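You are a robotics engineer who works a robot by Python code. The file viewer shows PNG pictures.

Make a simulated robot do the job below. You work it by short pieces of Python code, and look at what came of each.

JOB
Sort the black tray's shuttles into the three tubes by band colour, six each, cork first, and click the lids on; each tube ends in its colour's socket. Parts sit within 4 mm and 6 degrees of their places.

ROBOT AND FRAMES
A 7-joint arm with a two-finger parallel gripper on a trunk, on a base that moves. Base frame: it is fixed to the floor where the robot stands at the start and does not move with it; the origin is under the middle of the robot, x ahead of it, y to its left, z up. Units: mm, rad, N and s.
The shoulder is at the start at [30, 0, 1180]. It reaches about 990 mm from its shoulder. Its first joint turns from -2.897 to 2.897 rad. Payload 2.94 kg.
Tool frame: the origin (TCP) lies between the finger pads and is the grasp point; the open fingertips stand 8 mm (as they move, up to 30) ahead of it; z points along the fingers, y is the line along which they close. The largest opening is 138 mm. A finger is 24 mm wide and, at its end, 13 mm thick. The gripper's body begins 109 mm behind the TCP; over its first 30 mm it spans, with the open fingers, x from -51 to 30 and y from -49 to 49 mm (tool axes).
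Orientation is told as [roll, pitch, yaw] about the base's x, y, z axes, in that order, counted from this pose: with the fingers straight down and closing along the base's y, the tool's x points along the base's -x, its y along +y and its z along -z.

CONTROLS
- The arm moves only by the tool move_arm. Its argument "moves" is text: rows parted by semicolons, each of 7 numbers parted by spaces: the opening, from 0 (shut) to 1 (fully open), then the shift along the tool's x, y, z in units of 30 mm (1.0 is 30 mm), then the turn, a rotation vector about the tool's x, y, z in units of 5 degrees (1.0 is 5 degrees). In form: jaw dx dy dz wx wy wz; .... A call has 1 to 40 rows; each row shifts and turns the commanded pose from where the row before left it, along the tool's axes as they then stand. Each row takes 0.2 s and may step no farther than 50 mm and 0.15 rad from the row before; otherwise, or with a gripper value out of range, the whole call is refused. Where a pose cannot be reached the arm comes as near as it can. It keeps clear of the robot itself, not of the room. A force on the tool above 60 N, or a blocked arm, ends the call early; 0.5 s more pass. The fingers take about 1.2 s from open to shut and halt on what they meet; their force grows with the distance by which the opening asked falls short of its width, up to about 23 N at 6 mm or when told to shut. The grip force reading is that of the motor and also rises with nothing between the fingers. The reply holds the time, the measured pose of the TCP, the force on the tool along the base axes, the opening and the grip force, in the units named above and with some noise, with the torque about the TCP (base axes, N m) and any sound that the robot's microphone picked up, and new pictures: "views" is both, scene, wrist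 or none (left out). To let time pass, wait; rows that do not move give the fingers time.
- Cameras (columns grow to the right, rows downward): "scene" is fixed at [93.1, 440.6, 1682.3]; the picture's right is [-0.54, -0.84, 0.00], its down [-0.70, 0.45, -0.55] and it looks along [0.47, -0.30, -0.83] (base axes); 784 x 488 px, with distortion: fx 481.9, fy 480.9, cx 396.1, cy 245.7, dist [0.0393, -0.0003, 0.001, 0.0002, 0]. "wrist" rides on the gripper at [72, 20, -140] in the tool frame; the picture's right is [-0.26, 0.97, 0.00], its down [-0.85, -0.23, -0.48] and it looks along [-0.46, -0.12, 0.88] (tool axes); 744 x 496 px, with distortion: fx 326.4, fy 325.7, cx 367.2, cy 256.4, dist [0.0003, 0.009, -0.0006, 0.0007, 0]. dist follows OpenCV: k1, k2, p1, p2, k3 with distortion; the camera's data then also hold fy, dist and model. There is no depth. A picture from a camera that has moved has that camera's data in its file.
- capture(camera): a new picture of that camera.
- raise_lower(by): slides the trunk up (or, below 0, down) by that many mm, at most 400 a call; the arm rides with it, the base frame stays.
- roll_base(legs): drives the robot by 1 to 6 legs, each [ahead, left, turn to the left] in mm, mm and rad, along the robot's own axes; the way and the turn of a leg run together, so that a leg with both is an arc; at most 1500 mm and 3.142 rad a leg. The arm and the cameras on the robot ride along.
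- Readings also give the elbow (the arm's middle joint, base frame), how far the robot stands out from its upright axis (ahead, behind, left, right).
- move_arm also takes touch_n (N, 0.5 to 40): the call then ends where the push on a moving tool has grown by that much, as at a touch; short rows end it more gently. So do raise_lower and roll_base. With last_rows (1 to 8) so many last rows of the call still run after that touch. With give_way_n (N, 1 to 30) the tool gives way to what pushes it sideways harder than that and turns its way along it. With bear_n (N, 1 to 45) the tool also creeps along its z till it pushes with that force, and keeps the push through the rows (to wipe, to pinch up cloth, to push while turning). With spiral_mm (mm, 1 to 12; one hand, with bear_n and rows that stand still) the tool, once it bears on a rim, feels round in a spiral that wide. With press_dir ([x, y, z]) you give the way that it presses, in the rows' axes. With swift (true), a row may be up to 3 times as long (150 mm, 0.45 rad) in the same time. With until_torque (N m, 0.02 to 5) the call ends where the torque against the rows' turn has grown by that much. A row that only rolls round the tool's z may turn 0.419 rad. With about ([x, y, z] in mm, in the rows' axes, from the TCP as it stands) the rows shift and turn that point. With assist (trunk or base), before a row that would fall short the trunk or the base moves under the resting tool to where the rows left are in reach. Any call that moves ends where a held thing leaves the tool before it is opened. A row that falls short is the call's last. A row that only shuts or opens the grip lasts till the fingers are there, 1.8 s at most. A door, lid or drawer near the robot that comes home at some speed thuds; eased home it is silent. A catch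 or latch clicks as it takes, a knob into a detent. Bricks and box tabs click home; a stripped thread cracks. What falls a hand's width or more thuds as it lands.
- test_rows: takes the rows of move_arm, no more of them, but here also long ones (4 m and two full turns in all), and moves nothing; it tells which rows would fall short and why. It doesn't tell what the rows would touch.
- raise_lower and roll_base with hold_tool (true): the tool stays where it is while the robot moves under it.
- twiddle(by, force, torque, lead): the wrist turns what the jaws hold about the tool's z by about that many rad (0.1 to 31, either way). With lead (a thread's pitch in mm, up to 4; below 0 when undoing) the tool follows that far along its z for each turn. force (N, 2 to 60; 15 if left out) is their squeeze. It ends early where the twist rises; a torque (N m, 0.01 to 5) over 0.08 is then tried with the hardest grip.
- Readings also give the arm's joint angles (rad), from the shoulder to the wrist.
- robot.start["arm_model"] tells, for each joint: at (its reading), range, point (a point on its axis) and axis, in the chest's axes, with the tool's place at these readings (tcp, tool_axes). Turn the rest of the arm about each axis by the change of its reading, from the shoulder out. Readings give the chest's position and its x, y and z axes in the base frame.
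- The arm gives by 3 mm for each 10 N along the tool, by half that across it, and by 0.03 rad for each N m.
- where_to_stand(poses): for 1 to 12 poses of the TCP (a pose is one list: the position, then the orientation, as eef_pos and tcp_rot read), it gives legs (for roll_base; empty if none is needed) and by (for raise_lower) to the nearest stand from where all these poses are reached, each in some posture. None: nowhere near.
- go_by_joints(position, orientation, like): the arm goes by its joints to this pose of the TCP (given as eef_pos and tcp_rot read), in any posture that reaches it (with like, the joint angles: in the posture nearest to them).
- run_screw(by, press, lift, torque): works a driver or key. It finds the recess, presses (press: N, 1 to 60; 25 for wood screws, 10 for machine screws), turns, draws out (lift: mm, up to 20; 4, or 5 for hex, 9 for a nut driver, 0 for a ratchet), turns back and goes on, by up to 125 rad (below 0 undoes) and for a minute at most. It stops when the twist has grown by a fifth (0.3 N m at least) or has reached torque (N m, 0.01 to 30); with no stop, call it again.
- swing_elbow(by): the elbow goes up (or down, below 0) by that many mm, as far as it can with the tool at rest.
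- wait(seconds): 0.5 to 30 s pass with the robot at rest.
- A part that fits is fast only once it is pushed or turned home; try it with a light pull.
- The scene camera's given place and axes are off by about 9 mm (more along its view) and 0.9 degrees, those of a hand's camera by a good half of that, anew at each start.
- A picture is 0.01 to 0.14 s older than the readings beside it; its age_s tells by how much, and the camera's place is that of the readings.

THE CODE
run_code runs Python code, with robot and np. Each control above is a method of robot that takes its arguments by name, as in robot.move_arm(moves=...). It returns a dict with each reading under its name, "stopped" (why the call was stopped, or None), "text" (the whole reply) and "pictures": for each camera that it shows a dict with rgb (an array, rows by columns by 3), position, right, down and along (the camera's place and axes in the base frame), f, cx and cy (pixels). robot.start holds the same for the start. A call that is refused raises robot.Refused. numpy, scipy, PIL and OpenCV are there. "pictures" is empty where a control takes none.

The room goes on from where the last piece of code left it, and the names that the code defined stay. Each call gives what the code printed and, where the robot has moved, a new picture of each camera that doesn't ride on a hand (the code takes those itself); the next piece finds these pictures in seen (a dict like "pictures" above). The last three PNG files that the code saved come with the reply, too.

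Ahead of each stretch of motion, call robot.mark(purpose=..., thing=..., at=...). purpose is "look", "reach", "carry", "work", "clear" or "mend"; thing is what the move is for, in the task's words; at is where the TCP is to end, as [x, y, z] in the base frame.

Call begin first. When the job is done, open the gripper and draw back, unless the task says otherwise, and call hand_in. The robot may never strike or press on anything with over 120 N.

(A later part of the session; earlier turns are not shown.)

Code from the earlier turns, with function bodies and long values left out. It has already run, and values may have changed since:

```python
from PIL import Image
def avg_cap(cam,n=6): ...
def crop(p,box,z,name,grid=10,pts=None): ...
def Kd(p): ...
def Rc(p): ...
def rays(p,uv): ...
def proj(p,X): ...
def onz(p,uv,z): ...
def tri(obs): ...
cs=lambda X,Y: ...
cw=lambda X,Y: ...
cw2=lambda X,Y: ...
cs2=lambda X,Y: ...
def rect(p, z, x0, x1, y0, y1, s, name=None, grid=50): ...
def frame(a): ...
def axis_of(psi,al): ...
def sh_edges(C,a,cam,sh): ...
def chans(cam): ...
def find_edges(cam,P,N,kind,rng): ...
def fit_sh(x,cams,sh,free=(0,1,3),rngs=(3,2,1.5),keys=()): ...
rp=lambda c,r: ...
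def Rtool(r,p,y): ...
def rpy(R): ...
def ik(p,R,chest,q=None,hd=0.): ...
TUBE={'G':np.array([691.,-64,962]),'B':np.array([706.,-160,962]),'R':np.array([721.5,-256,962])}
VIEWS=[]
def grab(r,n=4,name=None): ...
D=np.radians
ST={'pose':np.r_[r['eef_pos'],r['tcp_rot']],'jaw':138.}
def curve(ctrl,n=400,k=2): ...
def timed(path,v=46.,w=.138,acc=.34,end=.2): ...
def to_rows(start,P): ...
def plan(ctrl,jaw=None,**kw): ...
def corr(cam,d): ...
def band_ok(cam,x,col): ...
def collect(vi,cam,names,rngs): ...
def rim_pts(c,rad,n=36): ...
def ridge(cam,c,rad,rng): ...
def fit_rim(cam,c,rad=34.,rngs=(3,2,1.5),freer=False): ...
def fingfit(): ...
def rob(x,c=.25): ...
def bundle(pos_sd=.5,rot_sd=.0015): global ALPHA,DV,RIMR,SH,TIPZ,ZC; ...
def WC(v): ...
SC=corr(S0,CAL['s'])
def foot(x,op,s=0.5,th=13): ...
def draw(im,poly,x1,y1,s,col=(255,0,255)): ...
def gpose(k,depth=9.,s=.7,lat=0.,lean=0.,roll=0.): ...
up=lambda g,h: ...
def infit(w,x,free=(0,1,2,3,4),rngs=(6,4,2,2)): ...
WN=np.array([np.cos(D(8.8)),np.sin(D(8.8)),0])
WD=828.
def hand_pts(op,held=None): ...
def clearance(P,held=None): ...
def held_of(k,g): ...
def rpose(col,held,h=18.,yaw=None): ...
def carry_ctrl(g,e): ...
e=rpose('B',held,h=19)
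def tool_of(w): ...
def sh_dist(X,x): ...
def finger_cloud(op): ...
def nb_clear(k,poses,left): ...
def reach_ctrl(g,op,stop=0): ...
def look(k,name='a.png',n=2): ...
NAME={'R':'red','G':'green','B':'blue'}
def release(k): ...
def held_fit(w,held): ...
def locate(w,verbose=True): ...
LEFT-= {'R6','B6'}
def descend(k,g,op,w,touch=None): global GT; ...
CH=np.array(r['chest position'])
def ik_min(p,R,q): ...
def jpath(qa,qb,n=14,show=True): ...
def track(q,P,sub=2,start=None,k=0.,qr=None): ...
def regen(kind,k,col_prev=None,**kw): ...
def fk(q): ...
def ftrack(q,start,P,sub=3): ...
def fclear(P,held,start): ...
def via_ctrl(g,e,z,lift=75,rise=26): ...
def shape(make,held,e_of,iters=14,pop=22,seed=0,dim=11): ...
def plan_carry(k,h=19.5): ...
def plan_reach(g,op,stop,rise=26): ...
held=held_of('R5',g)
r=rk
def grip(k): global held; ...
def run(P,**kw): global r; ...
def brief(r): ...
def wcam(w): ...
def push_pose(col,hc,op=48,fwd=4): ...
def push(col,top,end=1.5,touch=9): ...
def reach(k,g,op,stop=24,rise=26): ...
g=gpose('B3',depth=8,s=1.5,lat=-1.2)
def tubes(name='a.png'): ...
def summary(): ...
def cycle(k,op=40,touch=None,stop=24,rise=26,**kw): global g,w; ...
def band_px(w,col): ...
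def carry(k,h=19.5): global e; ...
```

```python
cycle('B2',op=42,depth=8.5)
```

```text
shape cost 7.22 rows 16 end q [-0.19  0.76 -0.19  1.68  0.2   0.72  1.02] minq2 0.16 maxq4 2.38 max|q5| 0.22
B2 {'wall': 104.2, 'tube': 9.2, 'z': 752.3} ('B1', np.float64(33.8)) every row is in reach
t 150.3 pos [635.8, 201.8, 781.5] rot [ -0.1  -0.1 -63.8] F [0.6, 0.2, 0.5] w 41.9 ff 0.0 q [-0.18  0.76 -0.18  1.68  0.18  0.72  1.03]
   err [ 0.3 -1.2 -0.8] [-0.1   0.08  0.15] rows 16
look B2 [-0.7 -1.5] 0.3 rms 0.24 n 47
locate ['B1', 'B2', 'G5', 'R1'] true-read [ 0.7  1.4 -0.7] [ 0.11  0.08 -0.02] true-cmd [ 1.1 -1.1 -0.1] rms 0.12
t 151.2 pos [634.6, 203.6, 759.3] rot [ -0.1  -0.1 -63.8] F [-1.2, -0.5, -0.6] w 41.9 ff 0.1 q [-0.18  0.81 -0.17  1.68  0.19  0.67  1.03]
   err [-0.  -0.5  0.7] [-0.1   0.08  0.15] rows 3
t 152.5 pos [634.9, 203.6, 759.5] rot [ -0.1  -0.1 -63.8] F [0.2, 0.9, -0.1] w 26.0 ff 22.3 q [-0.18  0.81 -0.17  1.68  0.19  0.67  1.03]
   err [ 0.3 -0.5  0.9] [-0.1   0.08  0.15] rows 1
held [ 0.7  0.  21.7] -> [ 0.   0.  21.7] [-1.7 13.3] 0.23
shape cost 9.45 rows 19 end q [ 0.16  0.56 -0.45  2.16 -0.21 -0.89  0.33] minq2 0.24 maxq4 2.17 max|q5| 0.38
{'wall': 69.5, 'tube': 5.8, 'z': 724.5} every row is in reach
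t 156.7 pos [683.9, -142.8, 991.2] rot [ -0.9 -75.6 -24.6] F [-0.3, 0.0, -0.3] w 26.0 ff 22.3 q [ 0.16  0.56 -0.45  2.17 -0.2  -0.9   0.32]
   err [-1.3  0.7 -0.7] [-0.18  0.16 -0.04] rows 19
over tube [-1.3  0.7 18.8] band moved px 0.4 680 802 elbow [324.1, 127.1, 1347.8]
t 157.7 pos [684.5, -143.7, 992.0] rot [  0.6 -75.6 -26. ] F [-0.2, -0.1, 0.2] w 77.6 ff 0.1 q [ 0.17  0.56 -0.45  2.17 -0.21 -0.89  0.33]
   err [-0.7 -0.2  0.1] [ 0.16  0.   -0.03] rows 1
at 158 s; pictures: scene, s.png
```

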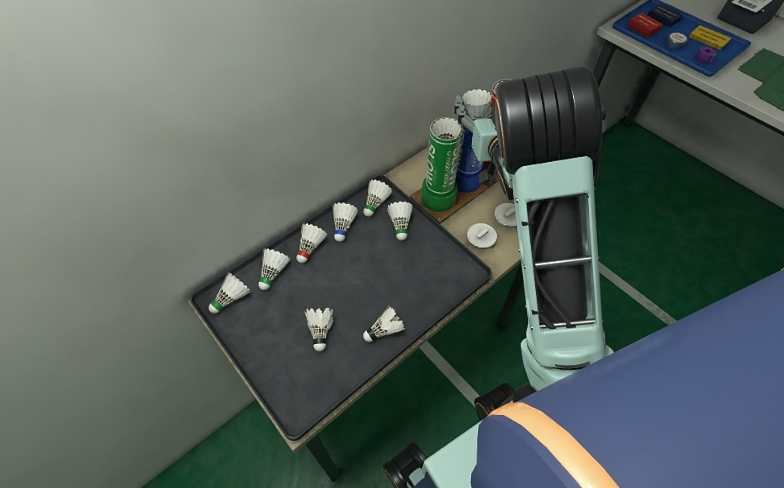

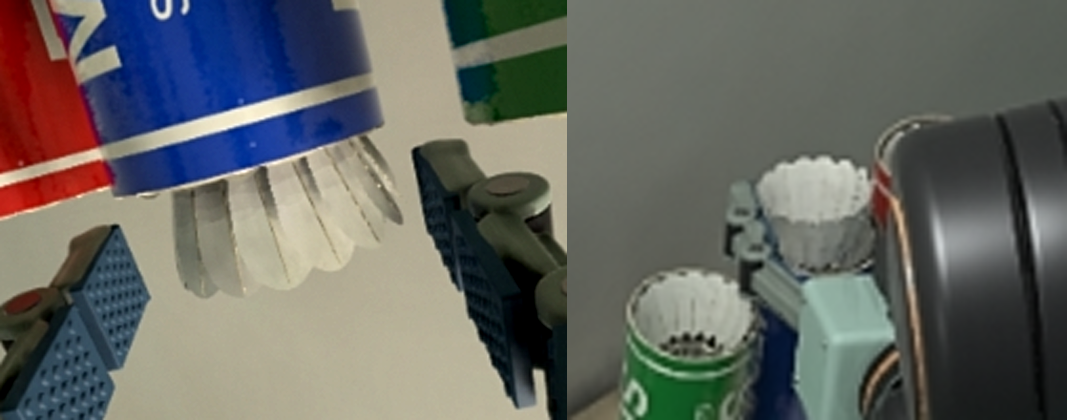

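```python
w=push('B',30,end=2,touch=6); summary()
```

```text
t 159.0 pos [686.4, -143.7, 1022.8] rot [  0.5 -75.5 -26. ] F [-0.8, -0.4, -0.1] w 47.6 ff 0.1 q [ 0.16  0.48 -0.46  2.15 -0.23 -0.81  0.33]
   err [ 0.5 -0.4  0.2] [ 0.2   0.11 -0.09] rows 3
t 161.3 pos [687.1, -144.8, 993.8] rot [  1.2 -75.9 -26.5] F [-0.6, 0.4, -0.2] w 47.6 ff 0.0 q [ 0.17  0.56 -0.44  2.16 -0.21 -0.89  0.33]
   >> stopped in row 8: the force on the tool changed by as much as was asked; the commanded pose now lies on the row's line, as far along as the tool got
   err [ 1.2 -1.5  6.2] [ 0.2  -0.27  0.06] rows 8
[-0.01, -0.01, 0.02]
at 161 s; pictures: scene, s.png
```

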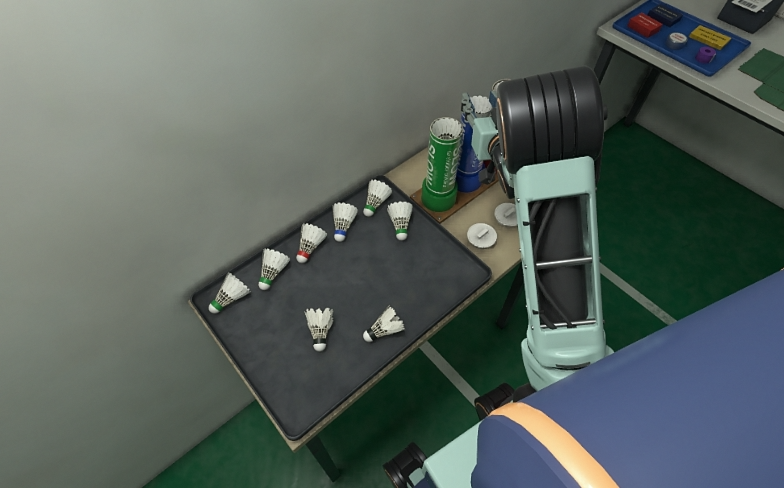

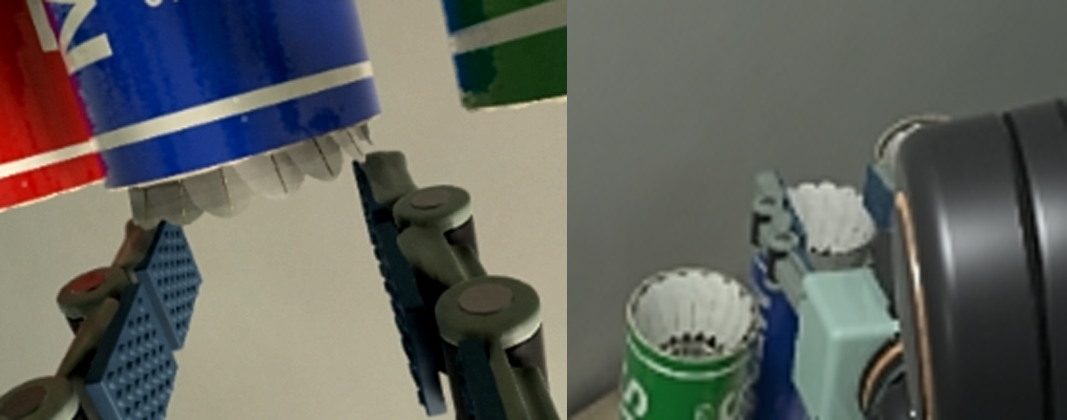

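```python
w=avg_cap('wrist',6); cam=wcam(w)
w2=dict(w); w2['rgb']=np.clip((w['rgb'].astype(float)-20)*1.8,0,255).astype(np.uint8)
pts=np.vstack([proj(cam,rim_pts(TUBE['B'],35,90)[0]),proj(cam,rim_pts(TUBE['B']+[0,0,8],32,60)[0])])
crop(w2,(250,150,450,290),6,'a.png',pts=pts)
s=avg_cap('scene',8); crop(s,(450,80,505,130),16,'b.png',grid=0)
```

```text
at 161 s; pictures: a.png, b.png
```

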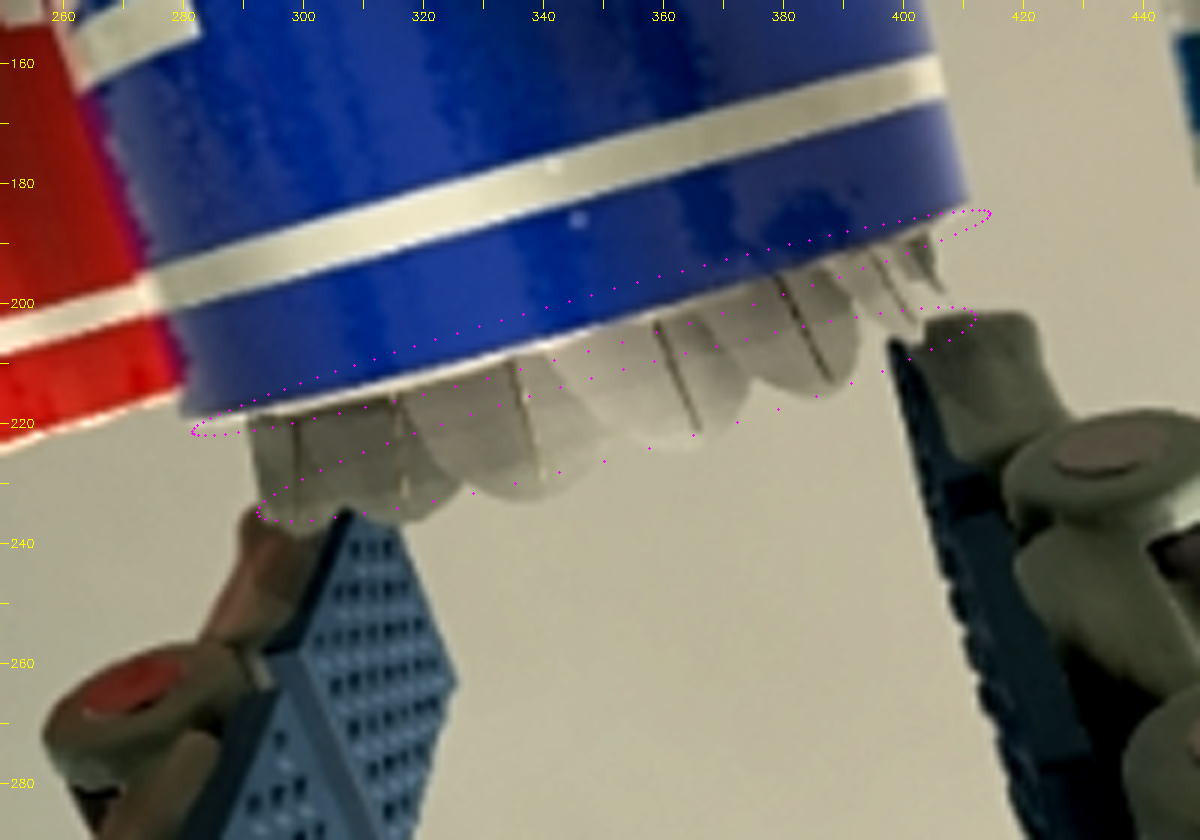

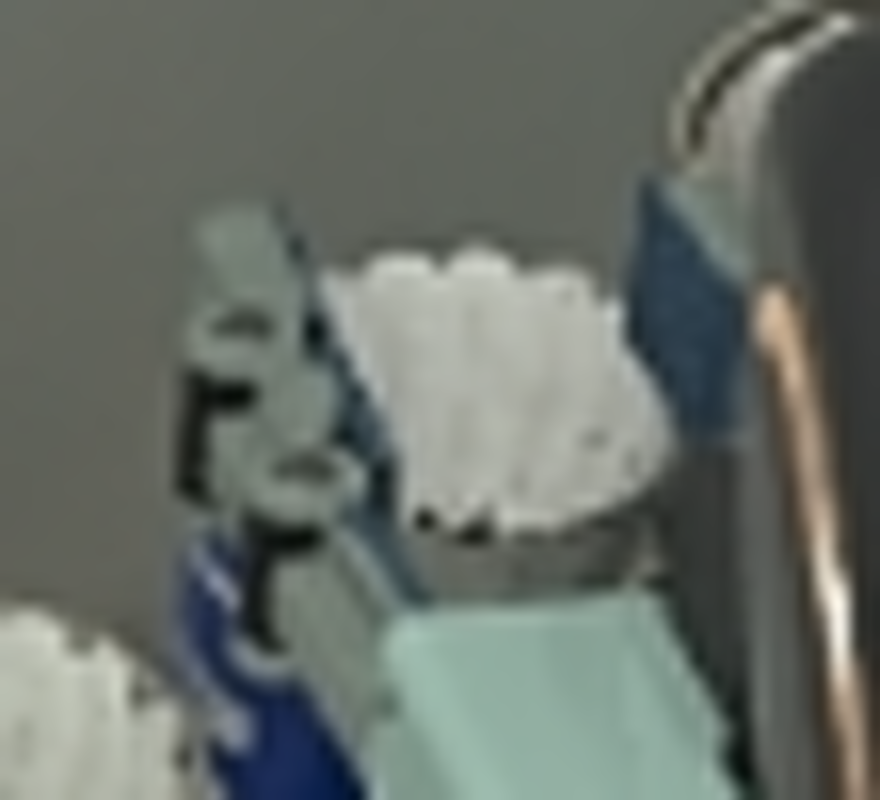

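```python
b=ST['pose'].copy(); b[2]-=7
run(plan([np.r_[b,48]],v=2,acc=1,end=1),touch_n=12); summary()
```

```text
t 162.7 pos [686.9, -143.3, 987.5] rot [  1.1 -75.9 -26.6] F [-0.1, -0.8, 0.3] w 47.6 ff 0.1 q [ 0.18  0.57 -0.44  2.16 -0.2  -0.91  0.33]
   err [1.  0.  0.7] [ 0.17 -0.26 -0.11] rows 4
at 163 s; pictures: scene, s.png
```

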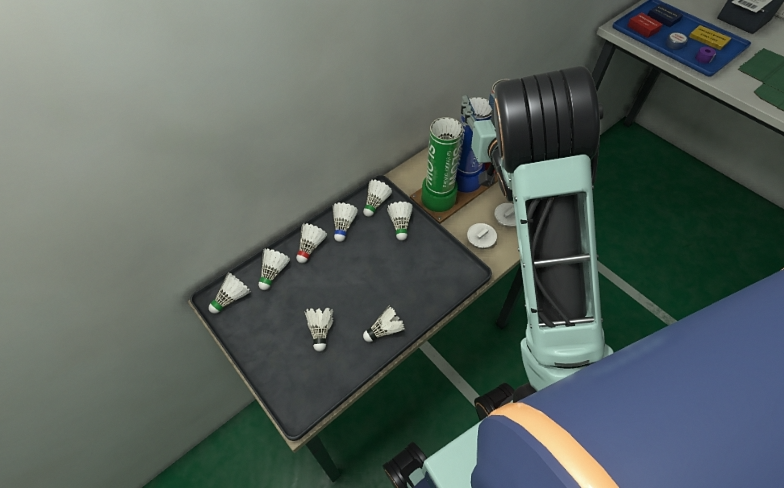

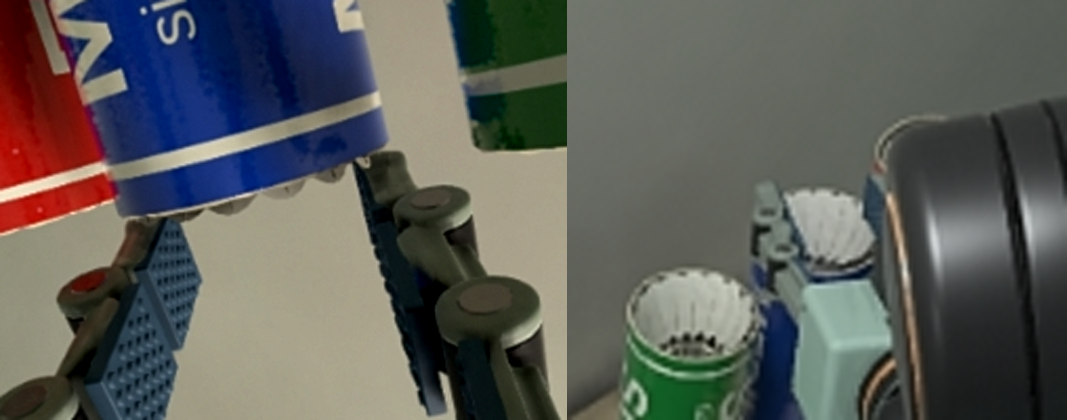

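```python
cycle('G5',op=42,depth=8.5)
```

```text
shape cost 7.80 rows 19 end q [ 0.02  0.79 -0.22  1.63  0.23  0.75  0.16] minq2 0.18 maxq4 2.17 max|q5| 0.23
G5 {'wall': 89.5, 'tube': 0.8, 'z': 752.3} ('G3', np.float64(64.6)) every row is in reach
t 167.0 pos [641.0, 80.7, 782.6] rot [ -0.1   0.1 -28.8] F [0.0, -0.6, -0.1] w 42.6 ff 0.1 q [ 0.02  0.79 -0.22  1.63  0.22  0.75  0.16]
   err [ 0.2 -2.2  0.3] [0.01 0.13 0.24] rows 19
look G5 [ 0.2 -0.4] 0.0 rms 0.22 n 46
locate ['B1', 'G3', 'G5'] true-read [-0.1  0.3 -0.2] [ 0.04  0.03 -0.06] true-cmd [ 1.5 -0.8  0.3] rms 0.1
t 167.9 pos [639.1, 82.6, 756.6] rot [ -0.2   0.  -28.8] F [0.4, 0.3, -0.9] w 42.6 ff 0.0 q [ 0.03  0.84 -0.2   1.63  0.23  0.7   0.16]
   err [-0.6 -1.6 -1.3] [-0.15  0.08  0.24] rows 3
t 169.1 pos [639.1, 82.6, 756.5] rot [ -0.1   0.  -28.8] F [0.7, 0.3, -0.4] w 25.6 ff 22.4 q [ 0.03  0.84 -0.2   1.63  0.23  0.7   0.16]
   err [-0.6 -1.6 -1.4] [-0.05  0.03  0.24] rows 1
held [ 0.7  0.  21.7] -> [-0.   0.  21.7] [-0.7 12.9] 0.25
shape cost 8.41 rows 18 end q [ 0.06  0.45 -0.38  2.34 -0.09 -0.96  0.2 ] minq2 0.21 maxq4 2.35 max|q5| 0.23
{'wall': 77.8, 'tube': 5.8, 'z': 723.9} every row is in reach
t 173.2 pos [670.9, -51.6, 991.4] rot [ -0.9 -75.7 -20.3] F [0.4, -0.1, 0.1] w 25.6 ff 22.3 q [ 0.07  0.46 -0.37  2.34 -0.08 -0.96  0.19]
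   err [ 1.2 -1.6 -0.4] [-0.21  0.09 -0.22] rows 18
over tube [ 1.2 -1.7 19.1] band moved px 1.1 858 812 elbow [299.4, 151.4, 1370.3]
t 174.1 pos [671.0, -51.9, 991.5] rot [ -0.2 -75.6 -21. ] F [-0.6, 0.3, 0.3] w 77.9 ff 0.0 q [ 0.07  0.46 -0.37  2.34 -0.08 -0.96  0.19]
   err [ 1.3 -1.9 -0.3] [-0.03  0.09 -0.18] rows 1
at 174 s; pictures: scene, s.png
```

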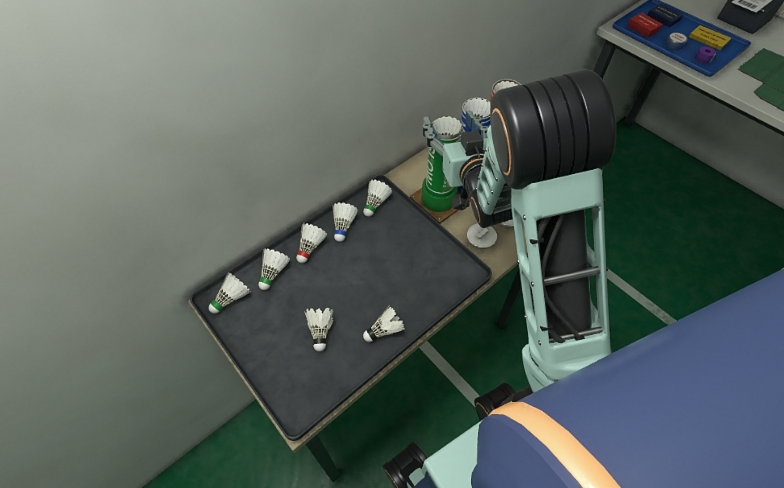

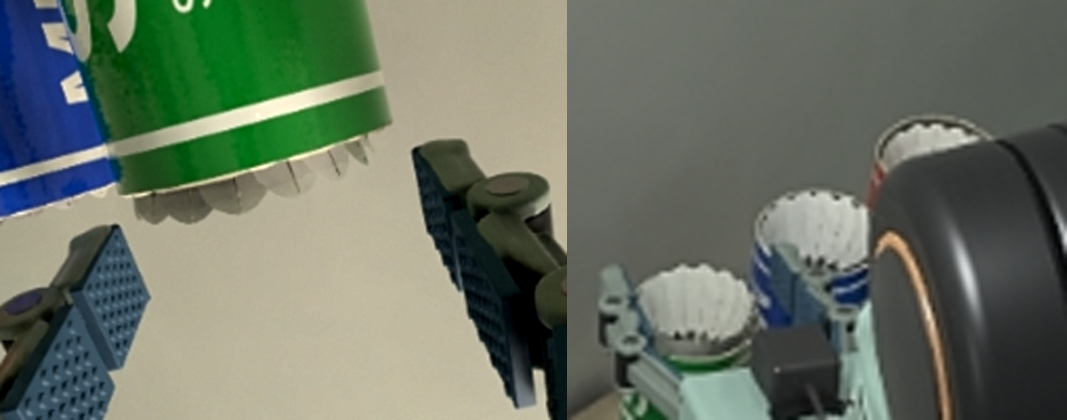

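```python
X=onz(SC,[(143,487),(200,443),(250,404),(543,181),(560,169)],0); print(X.round(0),(X@WN).round(0))
X=onz(SC,[(189.5,300.5),(384,175),(426,147.5)],720); print('table far edge',X.round(0),(X@WN).round(0))
for k in('G1','G2','R1','B1','G3'):
    for roll in(6,9):
        gg=gpose(k,depth=6.8,roll=D(roll)); R=Rtool(*gg[3:]); X=hand_pts(38)@R.T+gg[:3]; q,er=ik(gg[:3],R,CH)
        print(k,roll,'wall',round((WD-X@WN).min()),'low',(finger_cloud(38)@R.T+gg[:3])[:,2].min().round(1),q.round(2),round(er,1))
```

```text
[[  689.   987.     0.]
 [  718.   799.     0.]
 [  747.   615.     0.]
 [  974.  -906.     0.]
 [  988. -1021.     0.]] [832. 832. 832. 824. 820.]
table far edge [[ 748.  566.  720.]
 [ 835.   12.  720.]
 [ 859. -138.  720.]] [826. 827. 828.]
G1 6 wall 15 low 726.7 [-0.56  1.1  -0.02  1.05 -0.02  0.89  1.87] 0.0
G1 9 wall 19 low 725.0 [-0.58  1.06 -0.03  1.14 -0.03  0.79  1.89] 0.0
G2 6 wall 25 low 726.7 [-0.36  0.95  0.02  1.36  0.02  0.73  1.25] 0.0
G2 9 wall 31 low 725.0 [-0.34  0.92  0.04  1.43  0.03  0.64  1.23] 0.0
R1 6 wall 22 low 726.7 [-0.18  0.93  0.03  1.41  0.03  0.71  1.12] 0.0
R1 9 wall 29 low 725.0 [-0.15  0.9   0.05  1.48  0.04  0.63  1.1 ] 0.0
B1 6 wall 27 low 726.7 [0.02 0.93 0.06 1.41 0.05 0.74 0.7 ] 0.0
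B1 9 wall 32 low 725.0 [0.06 0.91 0.09 1.46 0.07 0.68 0.65] 0.0
G3 6 wall 20 low 726.7 [0.16 0.99 0.05 1.27 0.04 0.8  0.84] 0.0
G3 9 wall 27 low 725.0 [0.19 0.97 0.08 1.33 0.06 0.73 0.8 ] 0.0
at 174 s; pictures: none, as the robot has not moved
```

```python
def up(g,h):
    z=Rtool(*g[3:6])[:,2]
    return np.r_[g[:3]-z*h,g[3:6]] if z[2]<-.95 else np.r_[g[:2],g[2]+h,g[3:6]]
def shape(make,held,e_of,iters=16,pop=24,seed=0,dim=11):
    q=np.array(r['joint angles']); start=np.r_[ST['pose'],ST['jaw']]; rng=np.random.default_rng(seed)
    def cost(z,full=False):
        P=make(z); Q=ftrack(q,start,P); X,wall,tb,zm=fclear(P,held,start); e,g=e_of(z)
        dq=np.diff(Q,axis=0); c=np.linalg.norm(dq,axis=1).sum()+.04*len(P)+.004*np.linalg.norm(np.diff(X[:len(P)+1,:3],axis=0),axis=1).sum()+3*max(0,np.abs(dq).max()*15-.9)
        c+=1.5*Q[-1,2]**2+1.0*Q[-1,4]**2+.03*z@z+4*max(0,.3-Q[:,1].min())+4*max(0,Q[:,3].max()-2.38)+5*max(0,np.abs(Q[:,4]).max()-1.3)
        de=np.linalg.norm(X[:,:3]-e[:3],axis=1); need=np.minimum(35,min(4,tb[de.argmin()])+.45*de); c+=.15*np.maximum(0,need-tb).max()
        dg=np.linalg.norm(X[:,:2]-g[:2],axis=1); c+=.2*np.maximum(0,np.minimum(55,wall[dg.argmin()]+.25*dg)-wall).max()
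        c+=.15*np.maximum(0,np.minimum(830,700+dg*4)-zm).max()
        return (c,P,Q) if full else c
    m=np.zeros(dim); sg=np.ones(dim); best=(cost(m),m)
    for it in range(iters):
        Z=m+sg*rng.standard_normal((pop,dim)); cs=np.array([cost(z) for z in Z]); i=np.argsort(cs)[:pop//4]
        if cs[i[0]]<best[0]: best=(cs[i[0]],Z[i[0]])
        sg=.65*sg+.35*np.sqrt(((Z[i]-m)**2).mean(0)); m=Z[i].mean(0)
    if cost(m)<best[0]: best=(cost(m),m)
    c,P,Q=cost(best[1],True); print('shape cost %.2f rows %d'%(c,len(P)),'end q',Q[-1].round(2),'minq2 %.2f maxq4 %.2f max|q5| %.2f'%(Q[:,1].min(),Q[:,3].max(),np.abs(Q[:,4]).max()))
    return best[1],P
def carry(k,h=19.5):
    global e
    col=k[0]; b0=band_px(avg_cap('wrist',2),col); e,P=plan_carry(k,h); c=clearance(P,held); t=robot.test_rows(moves=to_rows(ST['pose'],P))['text']; print(c,t)
    wl=fclear(P,held,np.r_[ST['pose'],ST['jaw']])[1][:len(P)+1]; print('wall along',wl.round()[:14])
    assert c['tube']>4 and c['wall']>min(15,wl[0]-1) and t.startswith('every row')
    robot.mark(purpose='carry',thing=f'{NAME[col]} shuttle to the {NAME[col]} tube',at=e[:3].round(1).tolist())
    run(P); assert not r['stopped']
    w=avg_cap('wrist',2); b1=band_px(w,col); p=np.array(r['eef_pos']); R=Rtool(*r['tcp_rot'])
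    off=p+R@held[0]-TUBE[col]; slip=np.linalg.norm(b1[0]-b0[0]); print('over tube',off.round(1),'band moved px',slip.round(1),b0[1],b1[1],'elbow',r['elbow'])
    Image.fromarray(w['rgb']).save('b.png'); return off,slip*1.5,0
def finish(k,op,touch=None,h=19.5):
    descend(k,g,op,w,touch=touch); grip(k); off,tilt,er=carry(k,h)
    assert np.hypot(*off[:2])<4.5 and tilt<6 and h-5<off[2]<h+6
    release(k); summary()
g=gpose('G1',depth=6.8,roll=D(8)); w=reach('G1',g,40,stop=26)
```

```text
shape cost 10.16 rows 21 end q [-0.6   1.02 -0.09  1.14  0.04  0.85  1.85] minq2 0.23 maxq4 2.39 max|q5| 0.43
G1 {'wall': 20.7, 'tube': 8.0, 'z': 751.2} ('G2', np.float64(82.3)) every row is in reach
t 178.7 pos [688.4, 520.0, 785.4] rot [  8.    0.1 -75.2] F [0.2, -0.2, 0.1] w 40.1 ff 0.1 q [-0.6   1.02 -0.1   1.13  0.05  0.86  1.84]
   err [ 1.4 -1.2 -0.1] [ 0.05  0.05 -0.05] rows 21
look G1 [-0.7 -2.5] 0.1 rms 0.27 n 40
at 179 s; pictures: scene, a.png
```

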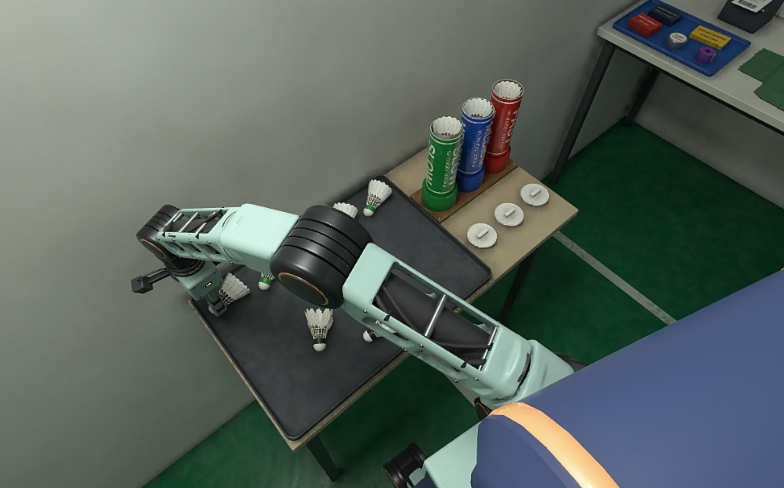

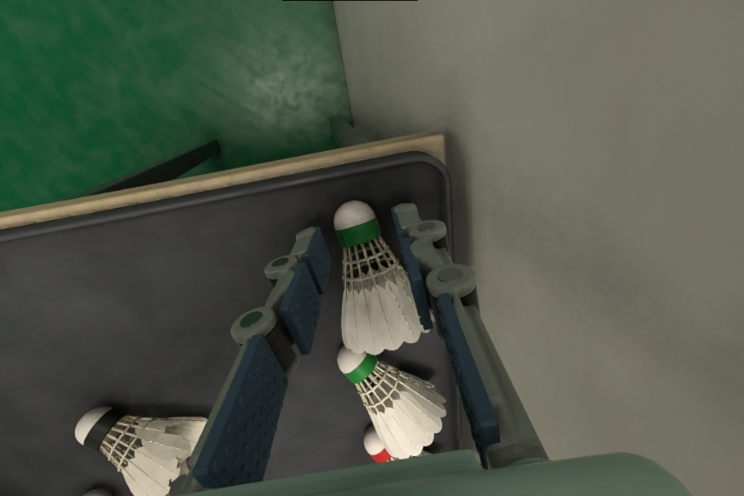

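```python
finish('G1',40,touch=3,h=23)
```

```text
Traceback (most recent call last):
  File "code58", line 34, in finish
    descend(k,g,op,w,touch=touch); grip(k); off,tilt,er=carry(k,h)
    ~~~~~~~^^^^^^^^^^^^^^^^^^^^^^
  File "code27", line 4, in descend
    p,R=locate(w); off=(p-ST['pose'][:3])*.65+(np.array(r['eef_pos'])-ST['pose'][:3])*.35
        ~~~~~~^^^
  File "code26", line 11, in locate
    o=least_squares(res,np.zeros(6),x_scale='jac'); c=corr(cam,o.x)
  File "code26", line 10, in res
    c=corr(cam,z); return np.r_[np.concatenate([rob(((proj(c,sh_edges(SHU[k][:3],axis_of(*SHU[k][3:]),c,SH)[0])-q)*n).sum(1)*wt*.4) for k,q,n,wt in ob]),z[:3]/3*.5,z[3:]/.004*.5]
                                ~~~~~~~~~~~~~~^^^^^^^^^^^^^^^^^^^^^^^^^^^^^^^^^^^^^^^^^^^^^^^^^^^^^^^^^^^^^^^^^^^^^^^^^^^^^^^^^^^^^^^^^^^^^^^^^^^^^^^^^^
ValueError: need at least one array to concatenate
at 179 s; pictures: none, as the robot has not moved
```

```python
def band_ok(cam,x,col):
    a=axis_of(*x[3:]); v=cam['position']-x[:3]; w=v-a*(a@v); w/=np.linalg.norm(w)
    u=proj(cam,x[:3]+a*5.5+w*13)[0]; H,W=cam['rgb'].shape[:2]
    if not(8<u[0]<W-8 and 8<u[1]<H-8) or (x[:3]-cam['position'])@cam['along']<0: return False
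    c=cam['rgb'][int(round(u[1])),int(round(u[0]))].astype(int); i='RGB'.index(col)
    return c[i]>1.5*np.delete(c,i).max()+4
finish('G1',40,touch=3,h=23)
```

```text
locate ['G1'] true-read [ 0.7  2.1 -0.9] [ 0.05 -0.01 -0.  ] true-cmd [ 3.3 -0.1 -0.2] rms 0.08
t 180.3 pos [690.6, 522.5, 759.0] rot [  8.    0.1 -75.2] F [0.2, -0.3, 0.3] w 40.1 ff 0.0 q [-0.6   1.07 -0.09  1.13  0.06  0.82  1.84]
   err [ 2.7 -0.1 -0.9] [ 0.05  0.05 -0.05] rows 6
t 181.4 pos [689.5, 521.8, 759.9] rot [  8.1   0.  -75.1] F [-0.9, -0.2, 0.1] w 26.1 ff 22.5 q [-0.61  1.07 -0.1   1.13  0.06  0.82  1.84]
   err [ 1.6 -0.8  0. ] [ 0.02 -0.08  0.06] rows 1
held [ 0.7  0.  23.4] -> [ 0.8  0.  23.4] [ 0.7 12.1] 0.3
shape cost 17.07 rows 22 end q [ 0.2   0.43 -0.3   2.34 -0.27 -0.98  0.23] minq2 0.24 maxq4 2.35 max|q5| 0.71
{'wall': 25.3, 'tube': 10.0, 'z': 723.3} every row is in reach
wall along [25. 28. 34. 42. 51. 60. 68. 76. 82. 86. 86. 83. 79. 72.]
t 186.3 pos [666.5, -51.8, 997.3] rot [  0.5 -75.8 -16.6] F [-0.5, -0.8, -0.7] w 25.5 ff 22.4 q [ 0.16  0.44 -0.35  2.34 -0.27 -0.98  0.25]
   err [-1.2 -0.4  0.8] [ 0.13 -0.01 -0.22] rows 22
over tube [-1.2 -0.5 23.8] band moved px 0.9 857 773 elbow [289.2, 135.8, 1372.4]
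t 187.2 pos [666.6, -51.7, 997.5] rot [  0.5 -75.8 -16.6] F [-0.6, 0.2, 0.6] w 77.7 ff 0.0 q [ 0.16  0.44 -0.35  2.34 -0.27 -0.98  0.25]
   err [-1.1 -0.3  1. ] [ 0.13 -0.01 -0.22] rows 1
at 187 s; pictures: scene, s.png
```

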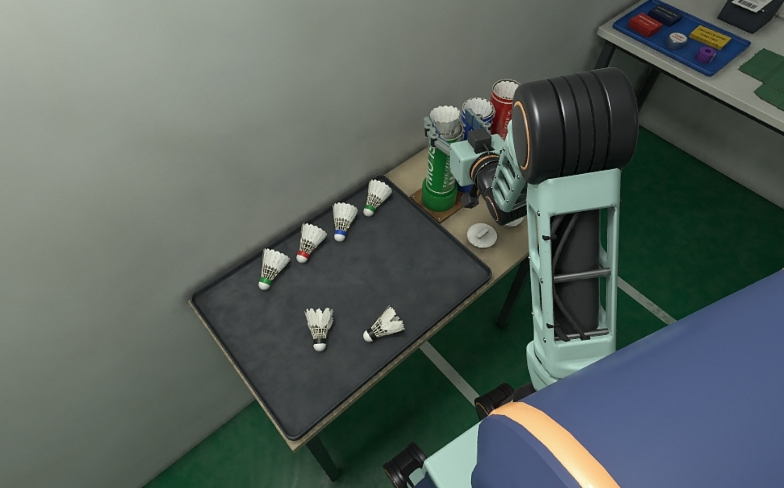

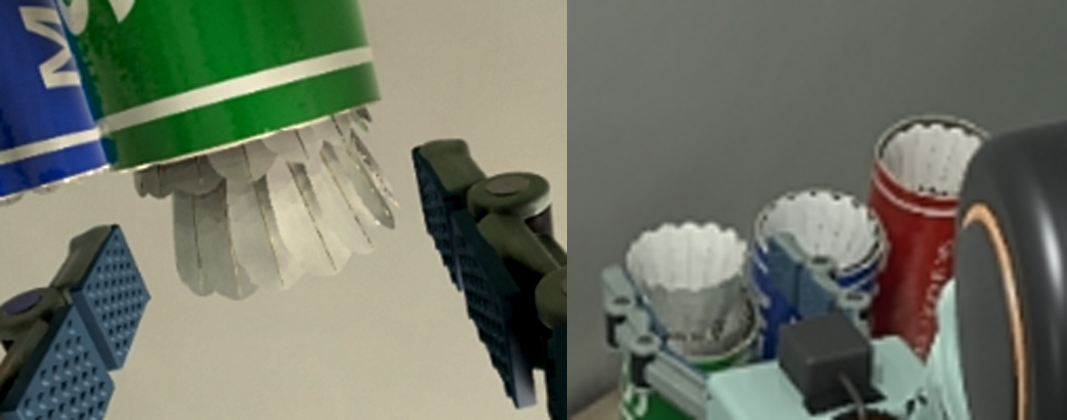

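```python
def push(col,top,end=1.5,touch=11,lat=0):
    off=np.array(r['eef_pos'])-ST['pose'][:3]; y=Rtool(*ST['pose'][3:])[:,1]
    a=push_pose(col,top+7); b=push_pose(col,end); a[:3]+=y*lat-off; b[:3]-=off
    robot.mark(purpose='work',thing=f'press the {NAME[col]} shuttles down into the {NAME[col]} tube',at=b[:3].round(1).tolist())
    m=ST['pose']+(a-ST['pose'])*.6
    run([np.r_[m,78],np.r_[a,76],np.r_[a,48]])
    run(plan([np.r_[b,48]],v=5,acc=1,end=.5),touch_n=touch); summary()
push('G',33,lat=3)
```

```text
t 188.5 pos [670.4, -49.9, 1026.2] rot [  0.5 -75.7 -16.4] F [0.3, -0.5, -0.3] w 47.9 ff 0.1 q [ 0.15  0.36 -0.35  2.33 -0.28 -0.88  0.26]
   err [-0.5 -1.3  1.5] [ 0.16  0.1  -0.11] rows 3
t 190.7 pos [669.8, -53.6, 987.9] rot [  0.5 -75.7 -16.4] F [0.6, -0.1, -0.2] w 47.9 ff 0.2 q [ 0.17  0.47 -0.34  2.33 -0.26 -1.    0.25]
   err [-0.3 -2.1  1.7] [ 0.16  0.1  -0.11] rows 9
at 191 s; pictures: scene, s.png
```

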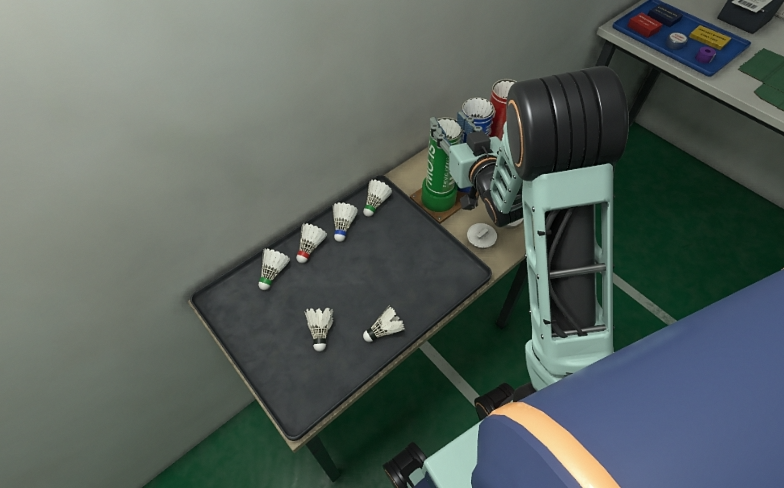

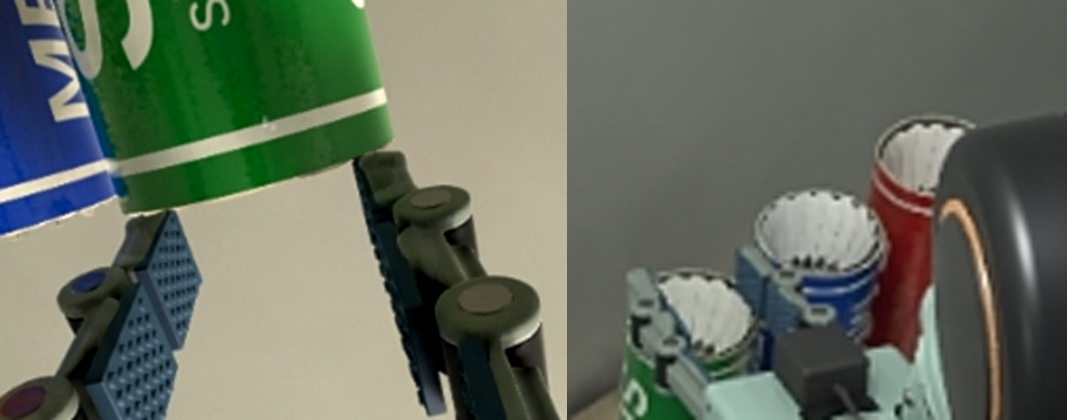

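```python
g=gpose('G2',depth=7,roll=D(7)); w=reach('G2',g,40,stop=26); finish('G2',40)
```

```text
shape cost 8.36 rows 19 end q [-0.41  0.89 -0.06  1.4   0.13  0.74  1.18] minq2 0.24 maxq4 2.39 max|q5| 0.36
G2 {'wall': 29.3, 'tube': -1.4, 'z': 751.6} ('R1', np.float64(67.8)) every row is in reach
Traceback (most recent call last):
  File "code62", line 1, in <module>
    g=gpose('G2',depth=7,roll=D(7)); w=reach('G2',g,40,stop=26); finish('G2',40)
                                       ~~~~~^^^^^^^^^^^^^^^^^^^
  File "code41", line 4, in reach
    assert c['tube']>min(3,c0-1) and c['wall']>15 and t.startswith('every row') and nb[1]>2
           ^^^^^^^^^^^^^^^^^^^^^^^^^^^^^^^^^^^^^^^^^^^^^^^^^^^^^^^^^^^^^^^^^^^^^^^^^^^^^^^^
AssertionError
at 191 s; pictures: scene
```

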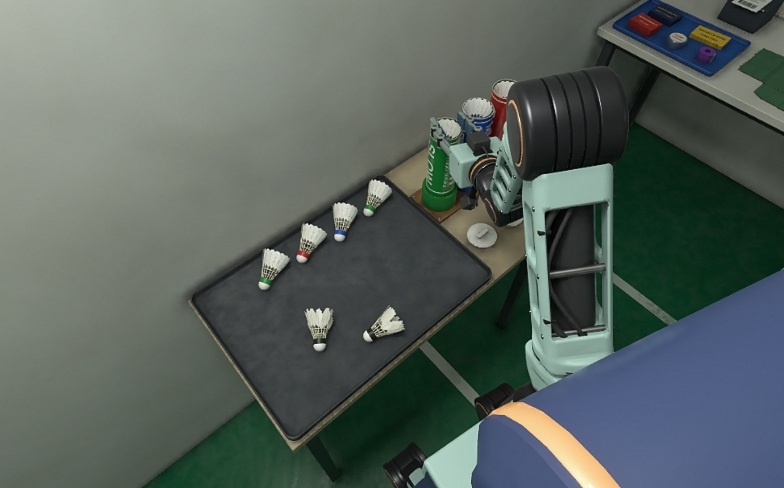

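```python
def reach(k,g,op,stop=24,rise=26):
    P=plan_reach(g,op,stop,rise); c=clearance(P); tb=fclear(P,None,np.r_[ST['pose'],ST['jaw']])[2][:len(P)+1]; nb=nb_clear(k,P[-6:],LEFT); t=robot.test_rows(moves=to_rows(ST['pose'],P))['text']; print(k,c,nb,t,tb[:7].round())
    assert tb[1:].min()>5 and c['tube']>-2.5 and c['wall']>15 and t.startswith('every row') and nb[1]>2
    robot.mark(purpose='reach',thing=f'{NAME[k[0]]} shuttle',at=g[:3].round(1).tolist())
    run(P); assert not r['stopped']
    w,x,er=look(k); VIEWS.append(w); return w
g=gpose('G2',depth=7,roll=D(7)); w=reach('G2',g,40,stop=26); finish('G2',40)
```

```text
shape cost 8.36 rows 19 end q [-0.41  0.89 -0.06  1.4   0.13  0.74  1.18] minq2 0.24 maxq4 2.39 max|q5| 0.36
G2 {'wall': 29.3, 'tube': -1.4, 'z': 751.6} ('R1', np.float64(67.8)) every row is in reach [ 1.  8.  6. 13. 28. 45. 58.]
t 194.9 pos [687.9, 407.9, 786.8] rot [  7.    0.3 -51.2] F [0.1, 0.7, 0.2] w 40.9 ff 0.0 q [-0.39  0.89 -0.04  1.39  0.11  0.74  1.19]
   err [2.2 0.2 1.4] [ 0.25  0.14 -0.  ] rows 19
look G2 [-0.1 -2.3] 0.4 rms 0.23 n 43
locate ['B1', 'G2', 'R1'] true-read [ 0.3  1.8 -1.1] [ 0.12 -0.01  0.04] true-cmd [3.9 0.4 1.3] rms 0.1
t 195.8 pos [686.3, 408.3, 758.6] rot [  7.    0.3 -51.2] F [-0.8, -1.1, 0.1] w 40.9 ff 0.1 q [-0.39  0.94 -0.04  1.39  0.11  0.7   1.18]
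   err [ 1.4 -1.1  0.4] [ 0.25  0.14 -0.  ] rows 3
t 196.9 pos [686.2, 408.3, 758.5] rot [  7.    0.3 -51.2] F [-0.3, -0.7, -0.2] w 26.1 ff 22.3 q [-0.39  0.94 -0.04  1.39  0.11  0.7   1.18]
   err [ 1.3 -1.1  0.3] [ 0.25  0.14 -0.  ] rows 1
held [ 0.7  0.  23.2] -> [-0.1  0.  23.2] [ 0.6 12.6] 0.34
shape cost 11.81 rows 17 end q [ 0.1   0.47 -0.45  2.33 -0.36 -1.02  0.33] minq2 0.19 maxq4 2.34 max|q5| 0.61
{'wall': 22.9, 'tube': 6.1, 'z': 721.9} every row is in reach
wall along [23. 25. 30. 45. 59. 63. 63. 62. 61. 58. 58. 59. 64. 74.]
t 200.8 pos [667.9, -55.3, 992.0] rot [  0.6 -75.5 -14.1] F [1.0, -0.7, 0.6] w 26.1 ff 22.0 q [ 0.14  0.47 -0.42  2.33 -0.37 -1.01  0.32]
   err [ 0.4 -3.1 -0.1] [0.22 0.24 0.21] rows 17
over tube [ 0.4 -3.  19.3] band moved px 0.8 858 798 elbow [297.7, 135.3, 1368.8]
t 201.7 pos [668.3, -54.1, 991.7] rot [  0.1 -75.8 -13.7] F [0.4, -0.3, 0.3] w 77.9 ff 0.1 q [ 0.14  0.47 -0.42  2.33 -0.36 -1.02  0.32]
   err [ 0.8 -1.9 -0.4] [ 0.03 -0.01  0.11] rows 1
at 202 s; pictures: scene, s.png
```

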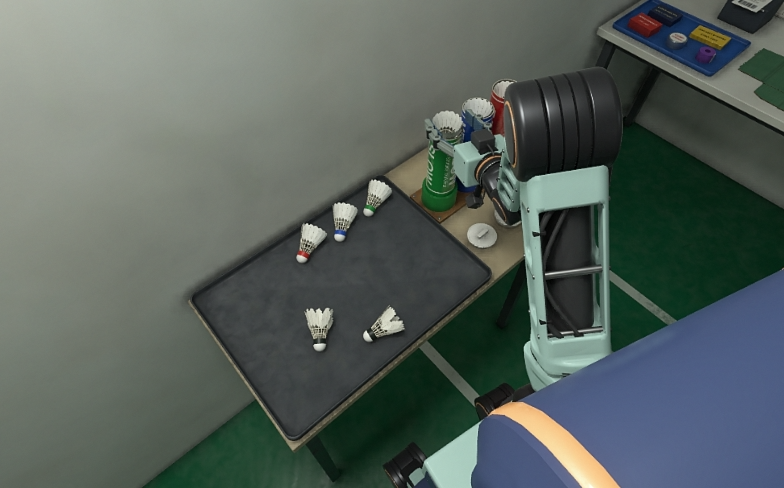

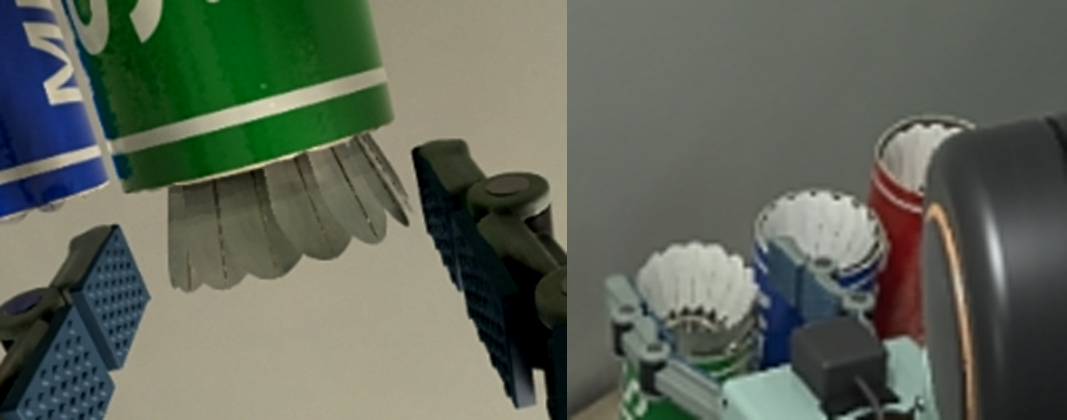

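```python
push('G',27,lat=1,end=2)
```

```text
t 203.0 pos [668.3, -51.7, 1019.9] rot [  0.  -75.8 -13.7] F [0.4, -0.1, -0.3] w 48.0 ff 0.1 q [ 0.12  0.39 -0.43  2.33 -0.38 -0.94  0.32]
   err [ 0.1 -2.  -0.2] [-0. -0. -0.] rows 3
t 204.7 pos [669.1, -52.7, 989.0] rot [  0.  -75.8 -13.6] F [-0.5, -0.7, -0.5] w 48.4 ff 0.1 q [ 0.13  0.48 -0.41  2.33 -0.35 -1.03  0.31]
   err [ 1.1 -2.   0.9] [-0.   -0.    0.11] rows 7
at 205 s; pictures: scene, s.png
```

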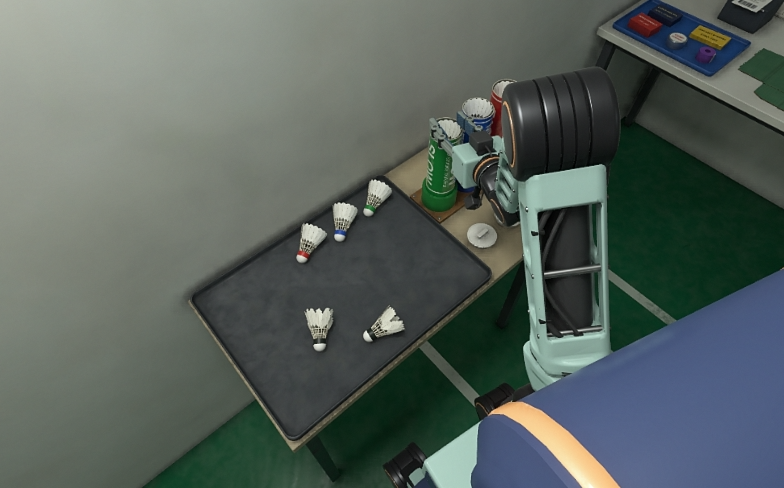

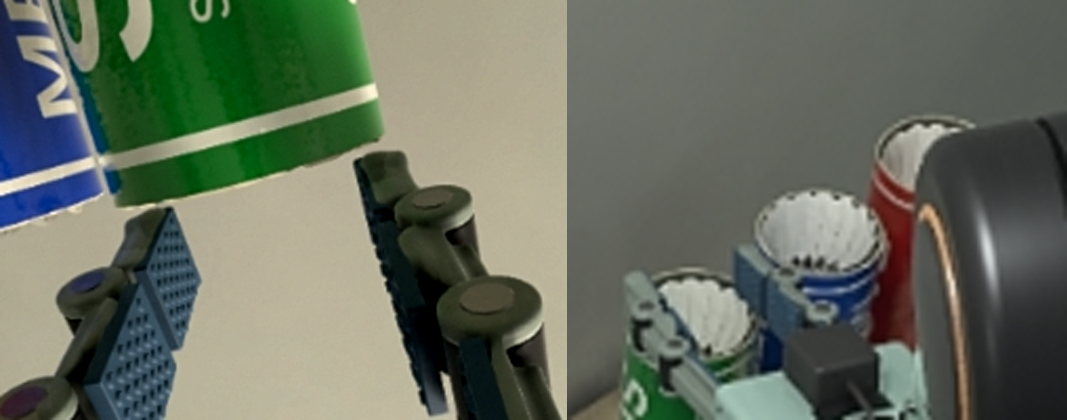

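```python
g=gpose('R1',depth=7,roll=D(7)); w=reach('R1',g,40,stop=26); finish('R1',40,h=20.5)
```

```text
shape cost 7.74 rows 18 end q [-0.37  0.88 -0.27  1.45  0.38  0.75  0.88] minq2 0.27 maxq4 2.34 max|q5| 0.38
R1 {'wall': 27.4, 'tube': 2.1, 'z': 751.6} ('B1', np.float64(64.0)) every row is in reach [ 3. 16. 33. 47. 53. 54. 58.]
t 208.8 pos [705.0, 305.6, 785.6] rot [  7.   -0.1 -54.3] F [-1.0, -0.6, -0.2] w 40.0 ff 0.1 q [-0.34  0.88 -0.23  1.45  0.34  0.74  0.91]
   err [ 0.3 -0.9  0.2] [-0.07 -0.11 -0.06] rows 18
look R1 [-1.3 -0.6] 0.8 rms 0.21 n 46
locate ['G3', 'R1'] true-read [ 1.2  0.5 -0. ] [-0.01 -0.04 -0.01] true-cmd [ 2.5 -0.8  0.9] rms 0.08
t 209.7 pos [707.1, 307.1, 759.1] rot [  7.   -0.1 -54.3] F [-0.1, -1.5, -0.4] w 40.0 ff 0.1 q [-0.34  0.93 -0.22  1.44  0.35  0.7   0.9 ]
   err [ 1.5 -2.1  0.2] [-0.02 -0.07 -0.06] rows 3
t 210.9 pos [707.0, 307.1, 759.3] rot [  7.   -0.1 -54.3] F [-0.4, 0.9, -0.5] w 25.5 ff 22.6 q [-0.34  0.93 -0.22  1.44  0.35  0.7   0.9 ]
   err [ 1.4 -2.1  0.4] [-0.02 -0.07 -0.06] rows 1
held [ 0.7  0.  23.2] -> [ 0.7  0.  23.2] [-0.7 13.8] 0.27
shape cost 9.38 rows 20 end q [ 0.05  0.72 -0.65  1.95 -0.   -0.72  0.43] minq2 0.34 maxq4 1.95 max|q5| 0.35
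{'wall': 20.4, 'tube': 7.5, 'z': 722.6} every row is in reach
wall along [20. 22. 27. 35. 46. 58. 65. 69. 72. 74. 76. 78. 80. 83.]
t 215.4 pos [702.0, -233.6, 995.4] rot [  0.3 -75.5 -39. ] F [0.3, 0.8, -0.1] w 25.5 ff 22.1 q [ 0.08  0.7  -0.61  1.95  0.   -0.71  0.39]
   err [0.4 0.1 1.5] [0.23 0.18 0.06] rows 20
over tube [ 0.3  0.2 21.9] band moved px 1.0 938 899 elbow [364.6, 137.2, 1318.1]
t 216.3 pos [702.0, -233.5, 995.5] rot [  0.3 -75.4 -39. ] F [0.2, -0.5, 0.2] w 78.0 ff 0.1 q [ 0.08  0.7  -0.61  1.95  0.   -0.71  0.39]
   err [0.4 0.2 1.6] [0.31 0.27 0.06] rows 1
at 216 s; pictures: scene, s.png
```

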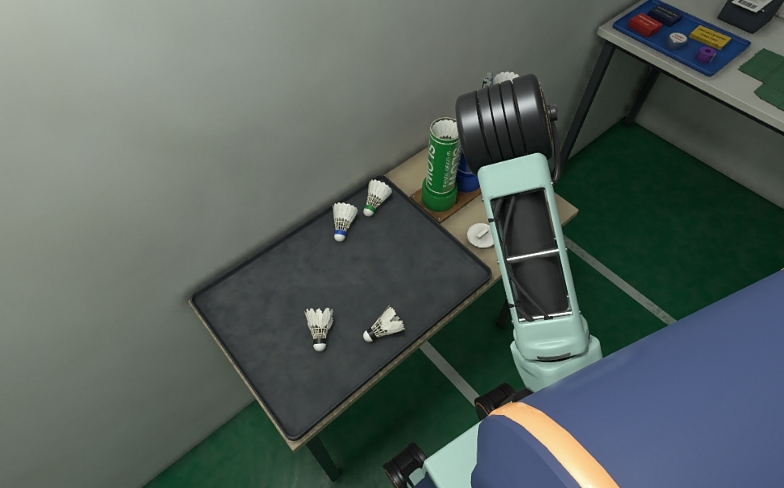

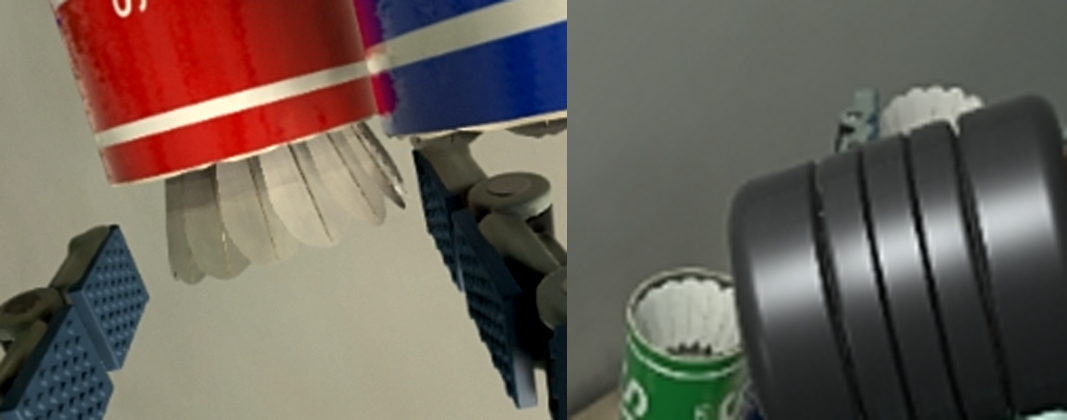

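```python
push('R',26,lat=2.5,end=2)
```

```text
t 217.8 pos [703.0, -235.5, 1017.1] rot [  0.3 -75.5 -39.1] F [0.1, 0.3, 0.0] w 47.9 ff 0.1 q [ 0.08  0.66 -0.62  1.94 -0.01 -0.66  0.39]
   err [-0.8 -2.7 -0. ] [ 0.28  0.21 -0.06] rows 3
t 219.7 pos [702.2, -236.2, 987.7] rot [  0.6 -75.8 -39.4] F [-0.2, 1.2, -0.2] w 47.9 ff 0.1 q [ 0.1   0.73 -0.6   1.94  0.01 -0.73  0.39]
   err [-0.  -1.5  1.6] [ 0.11 -0.09 -0.06] rows 7
at 220 s; pictures: scene, s.png
```

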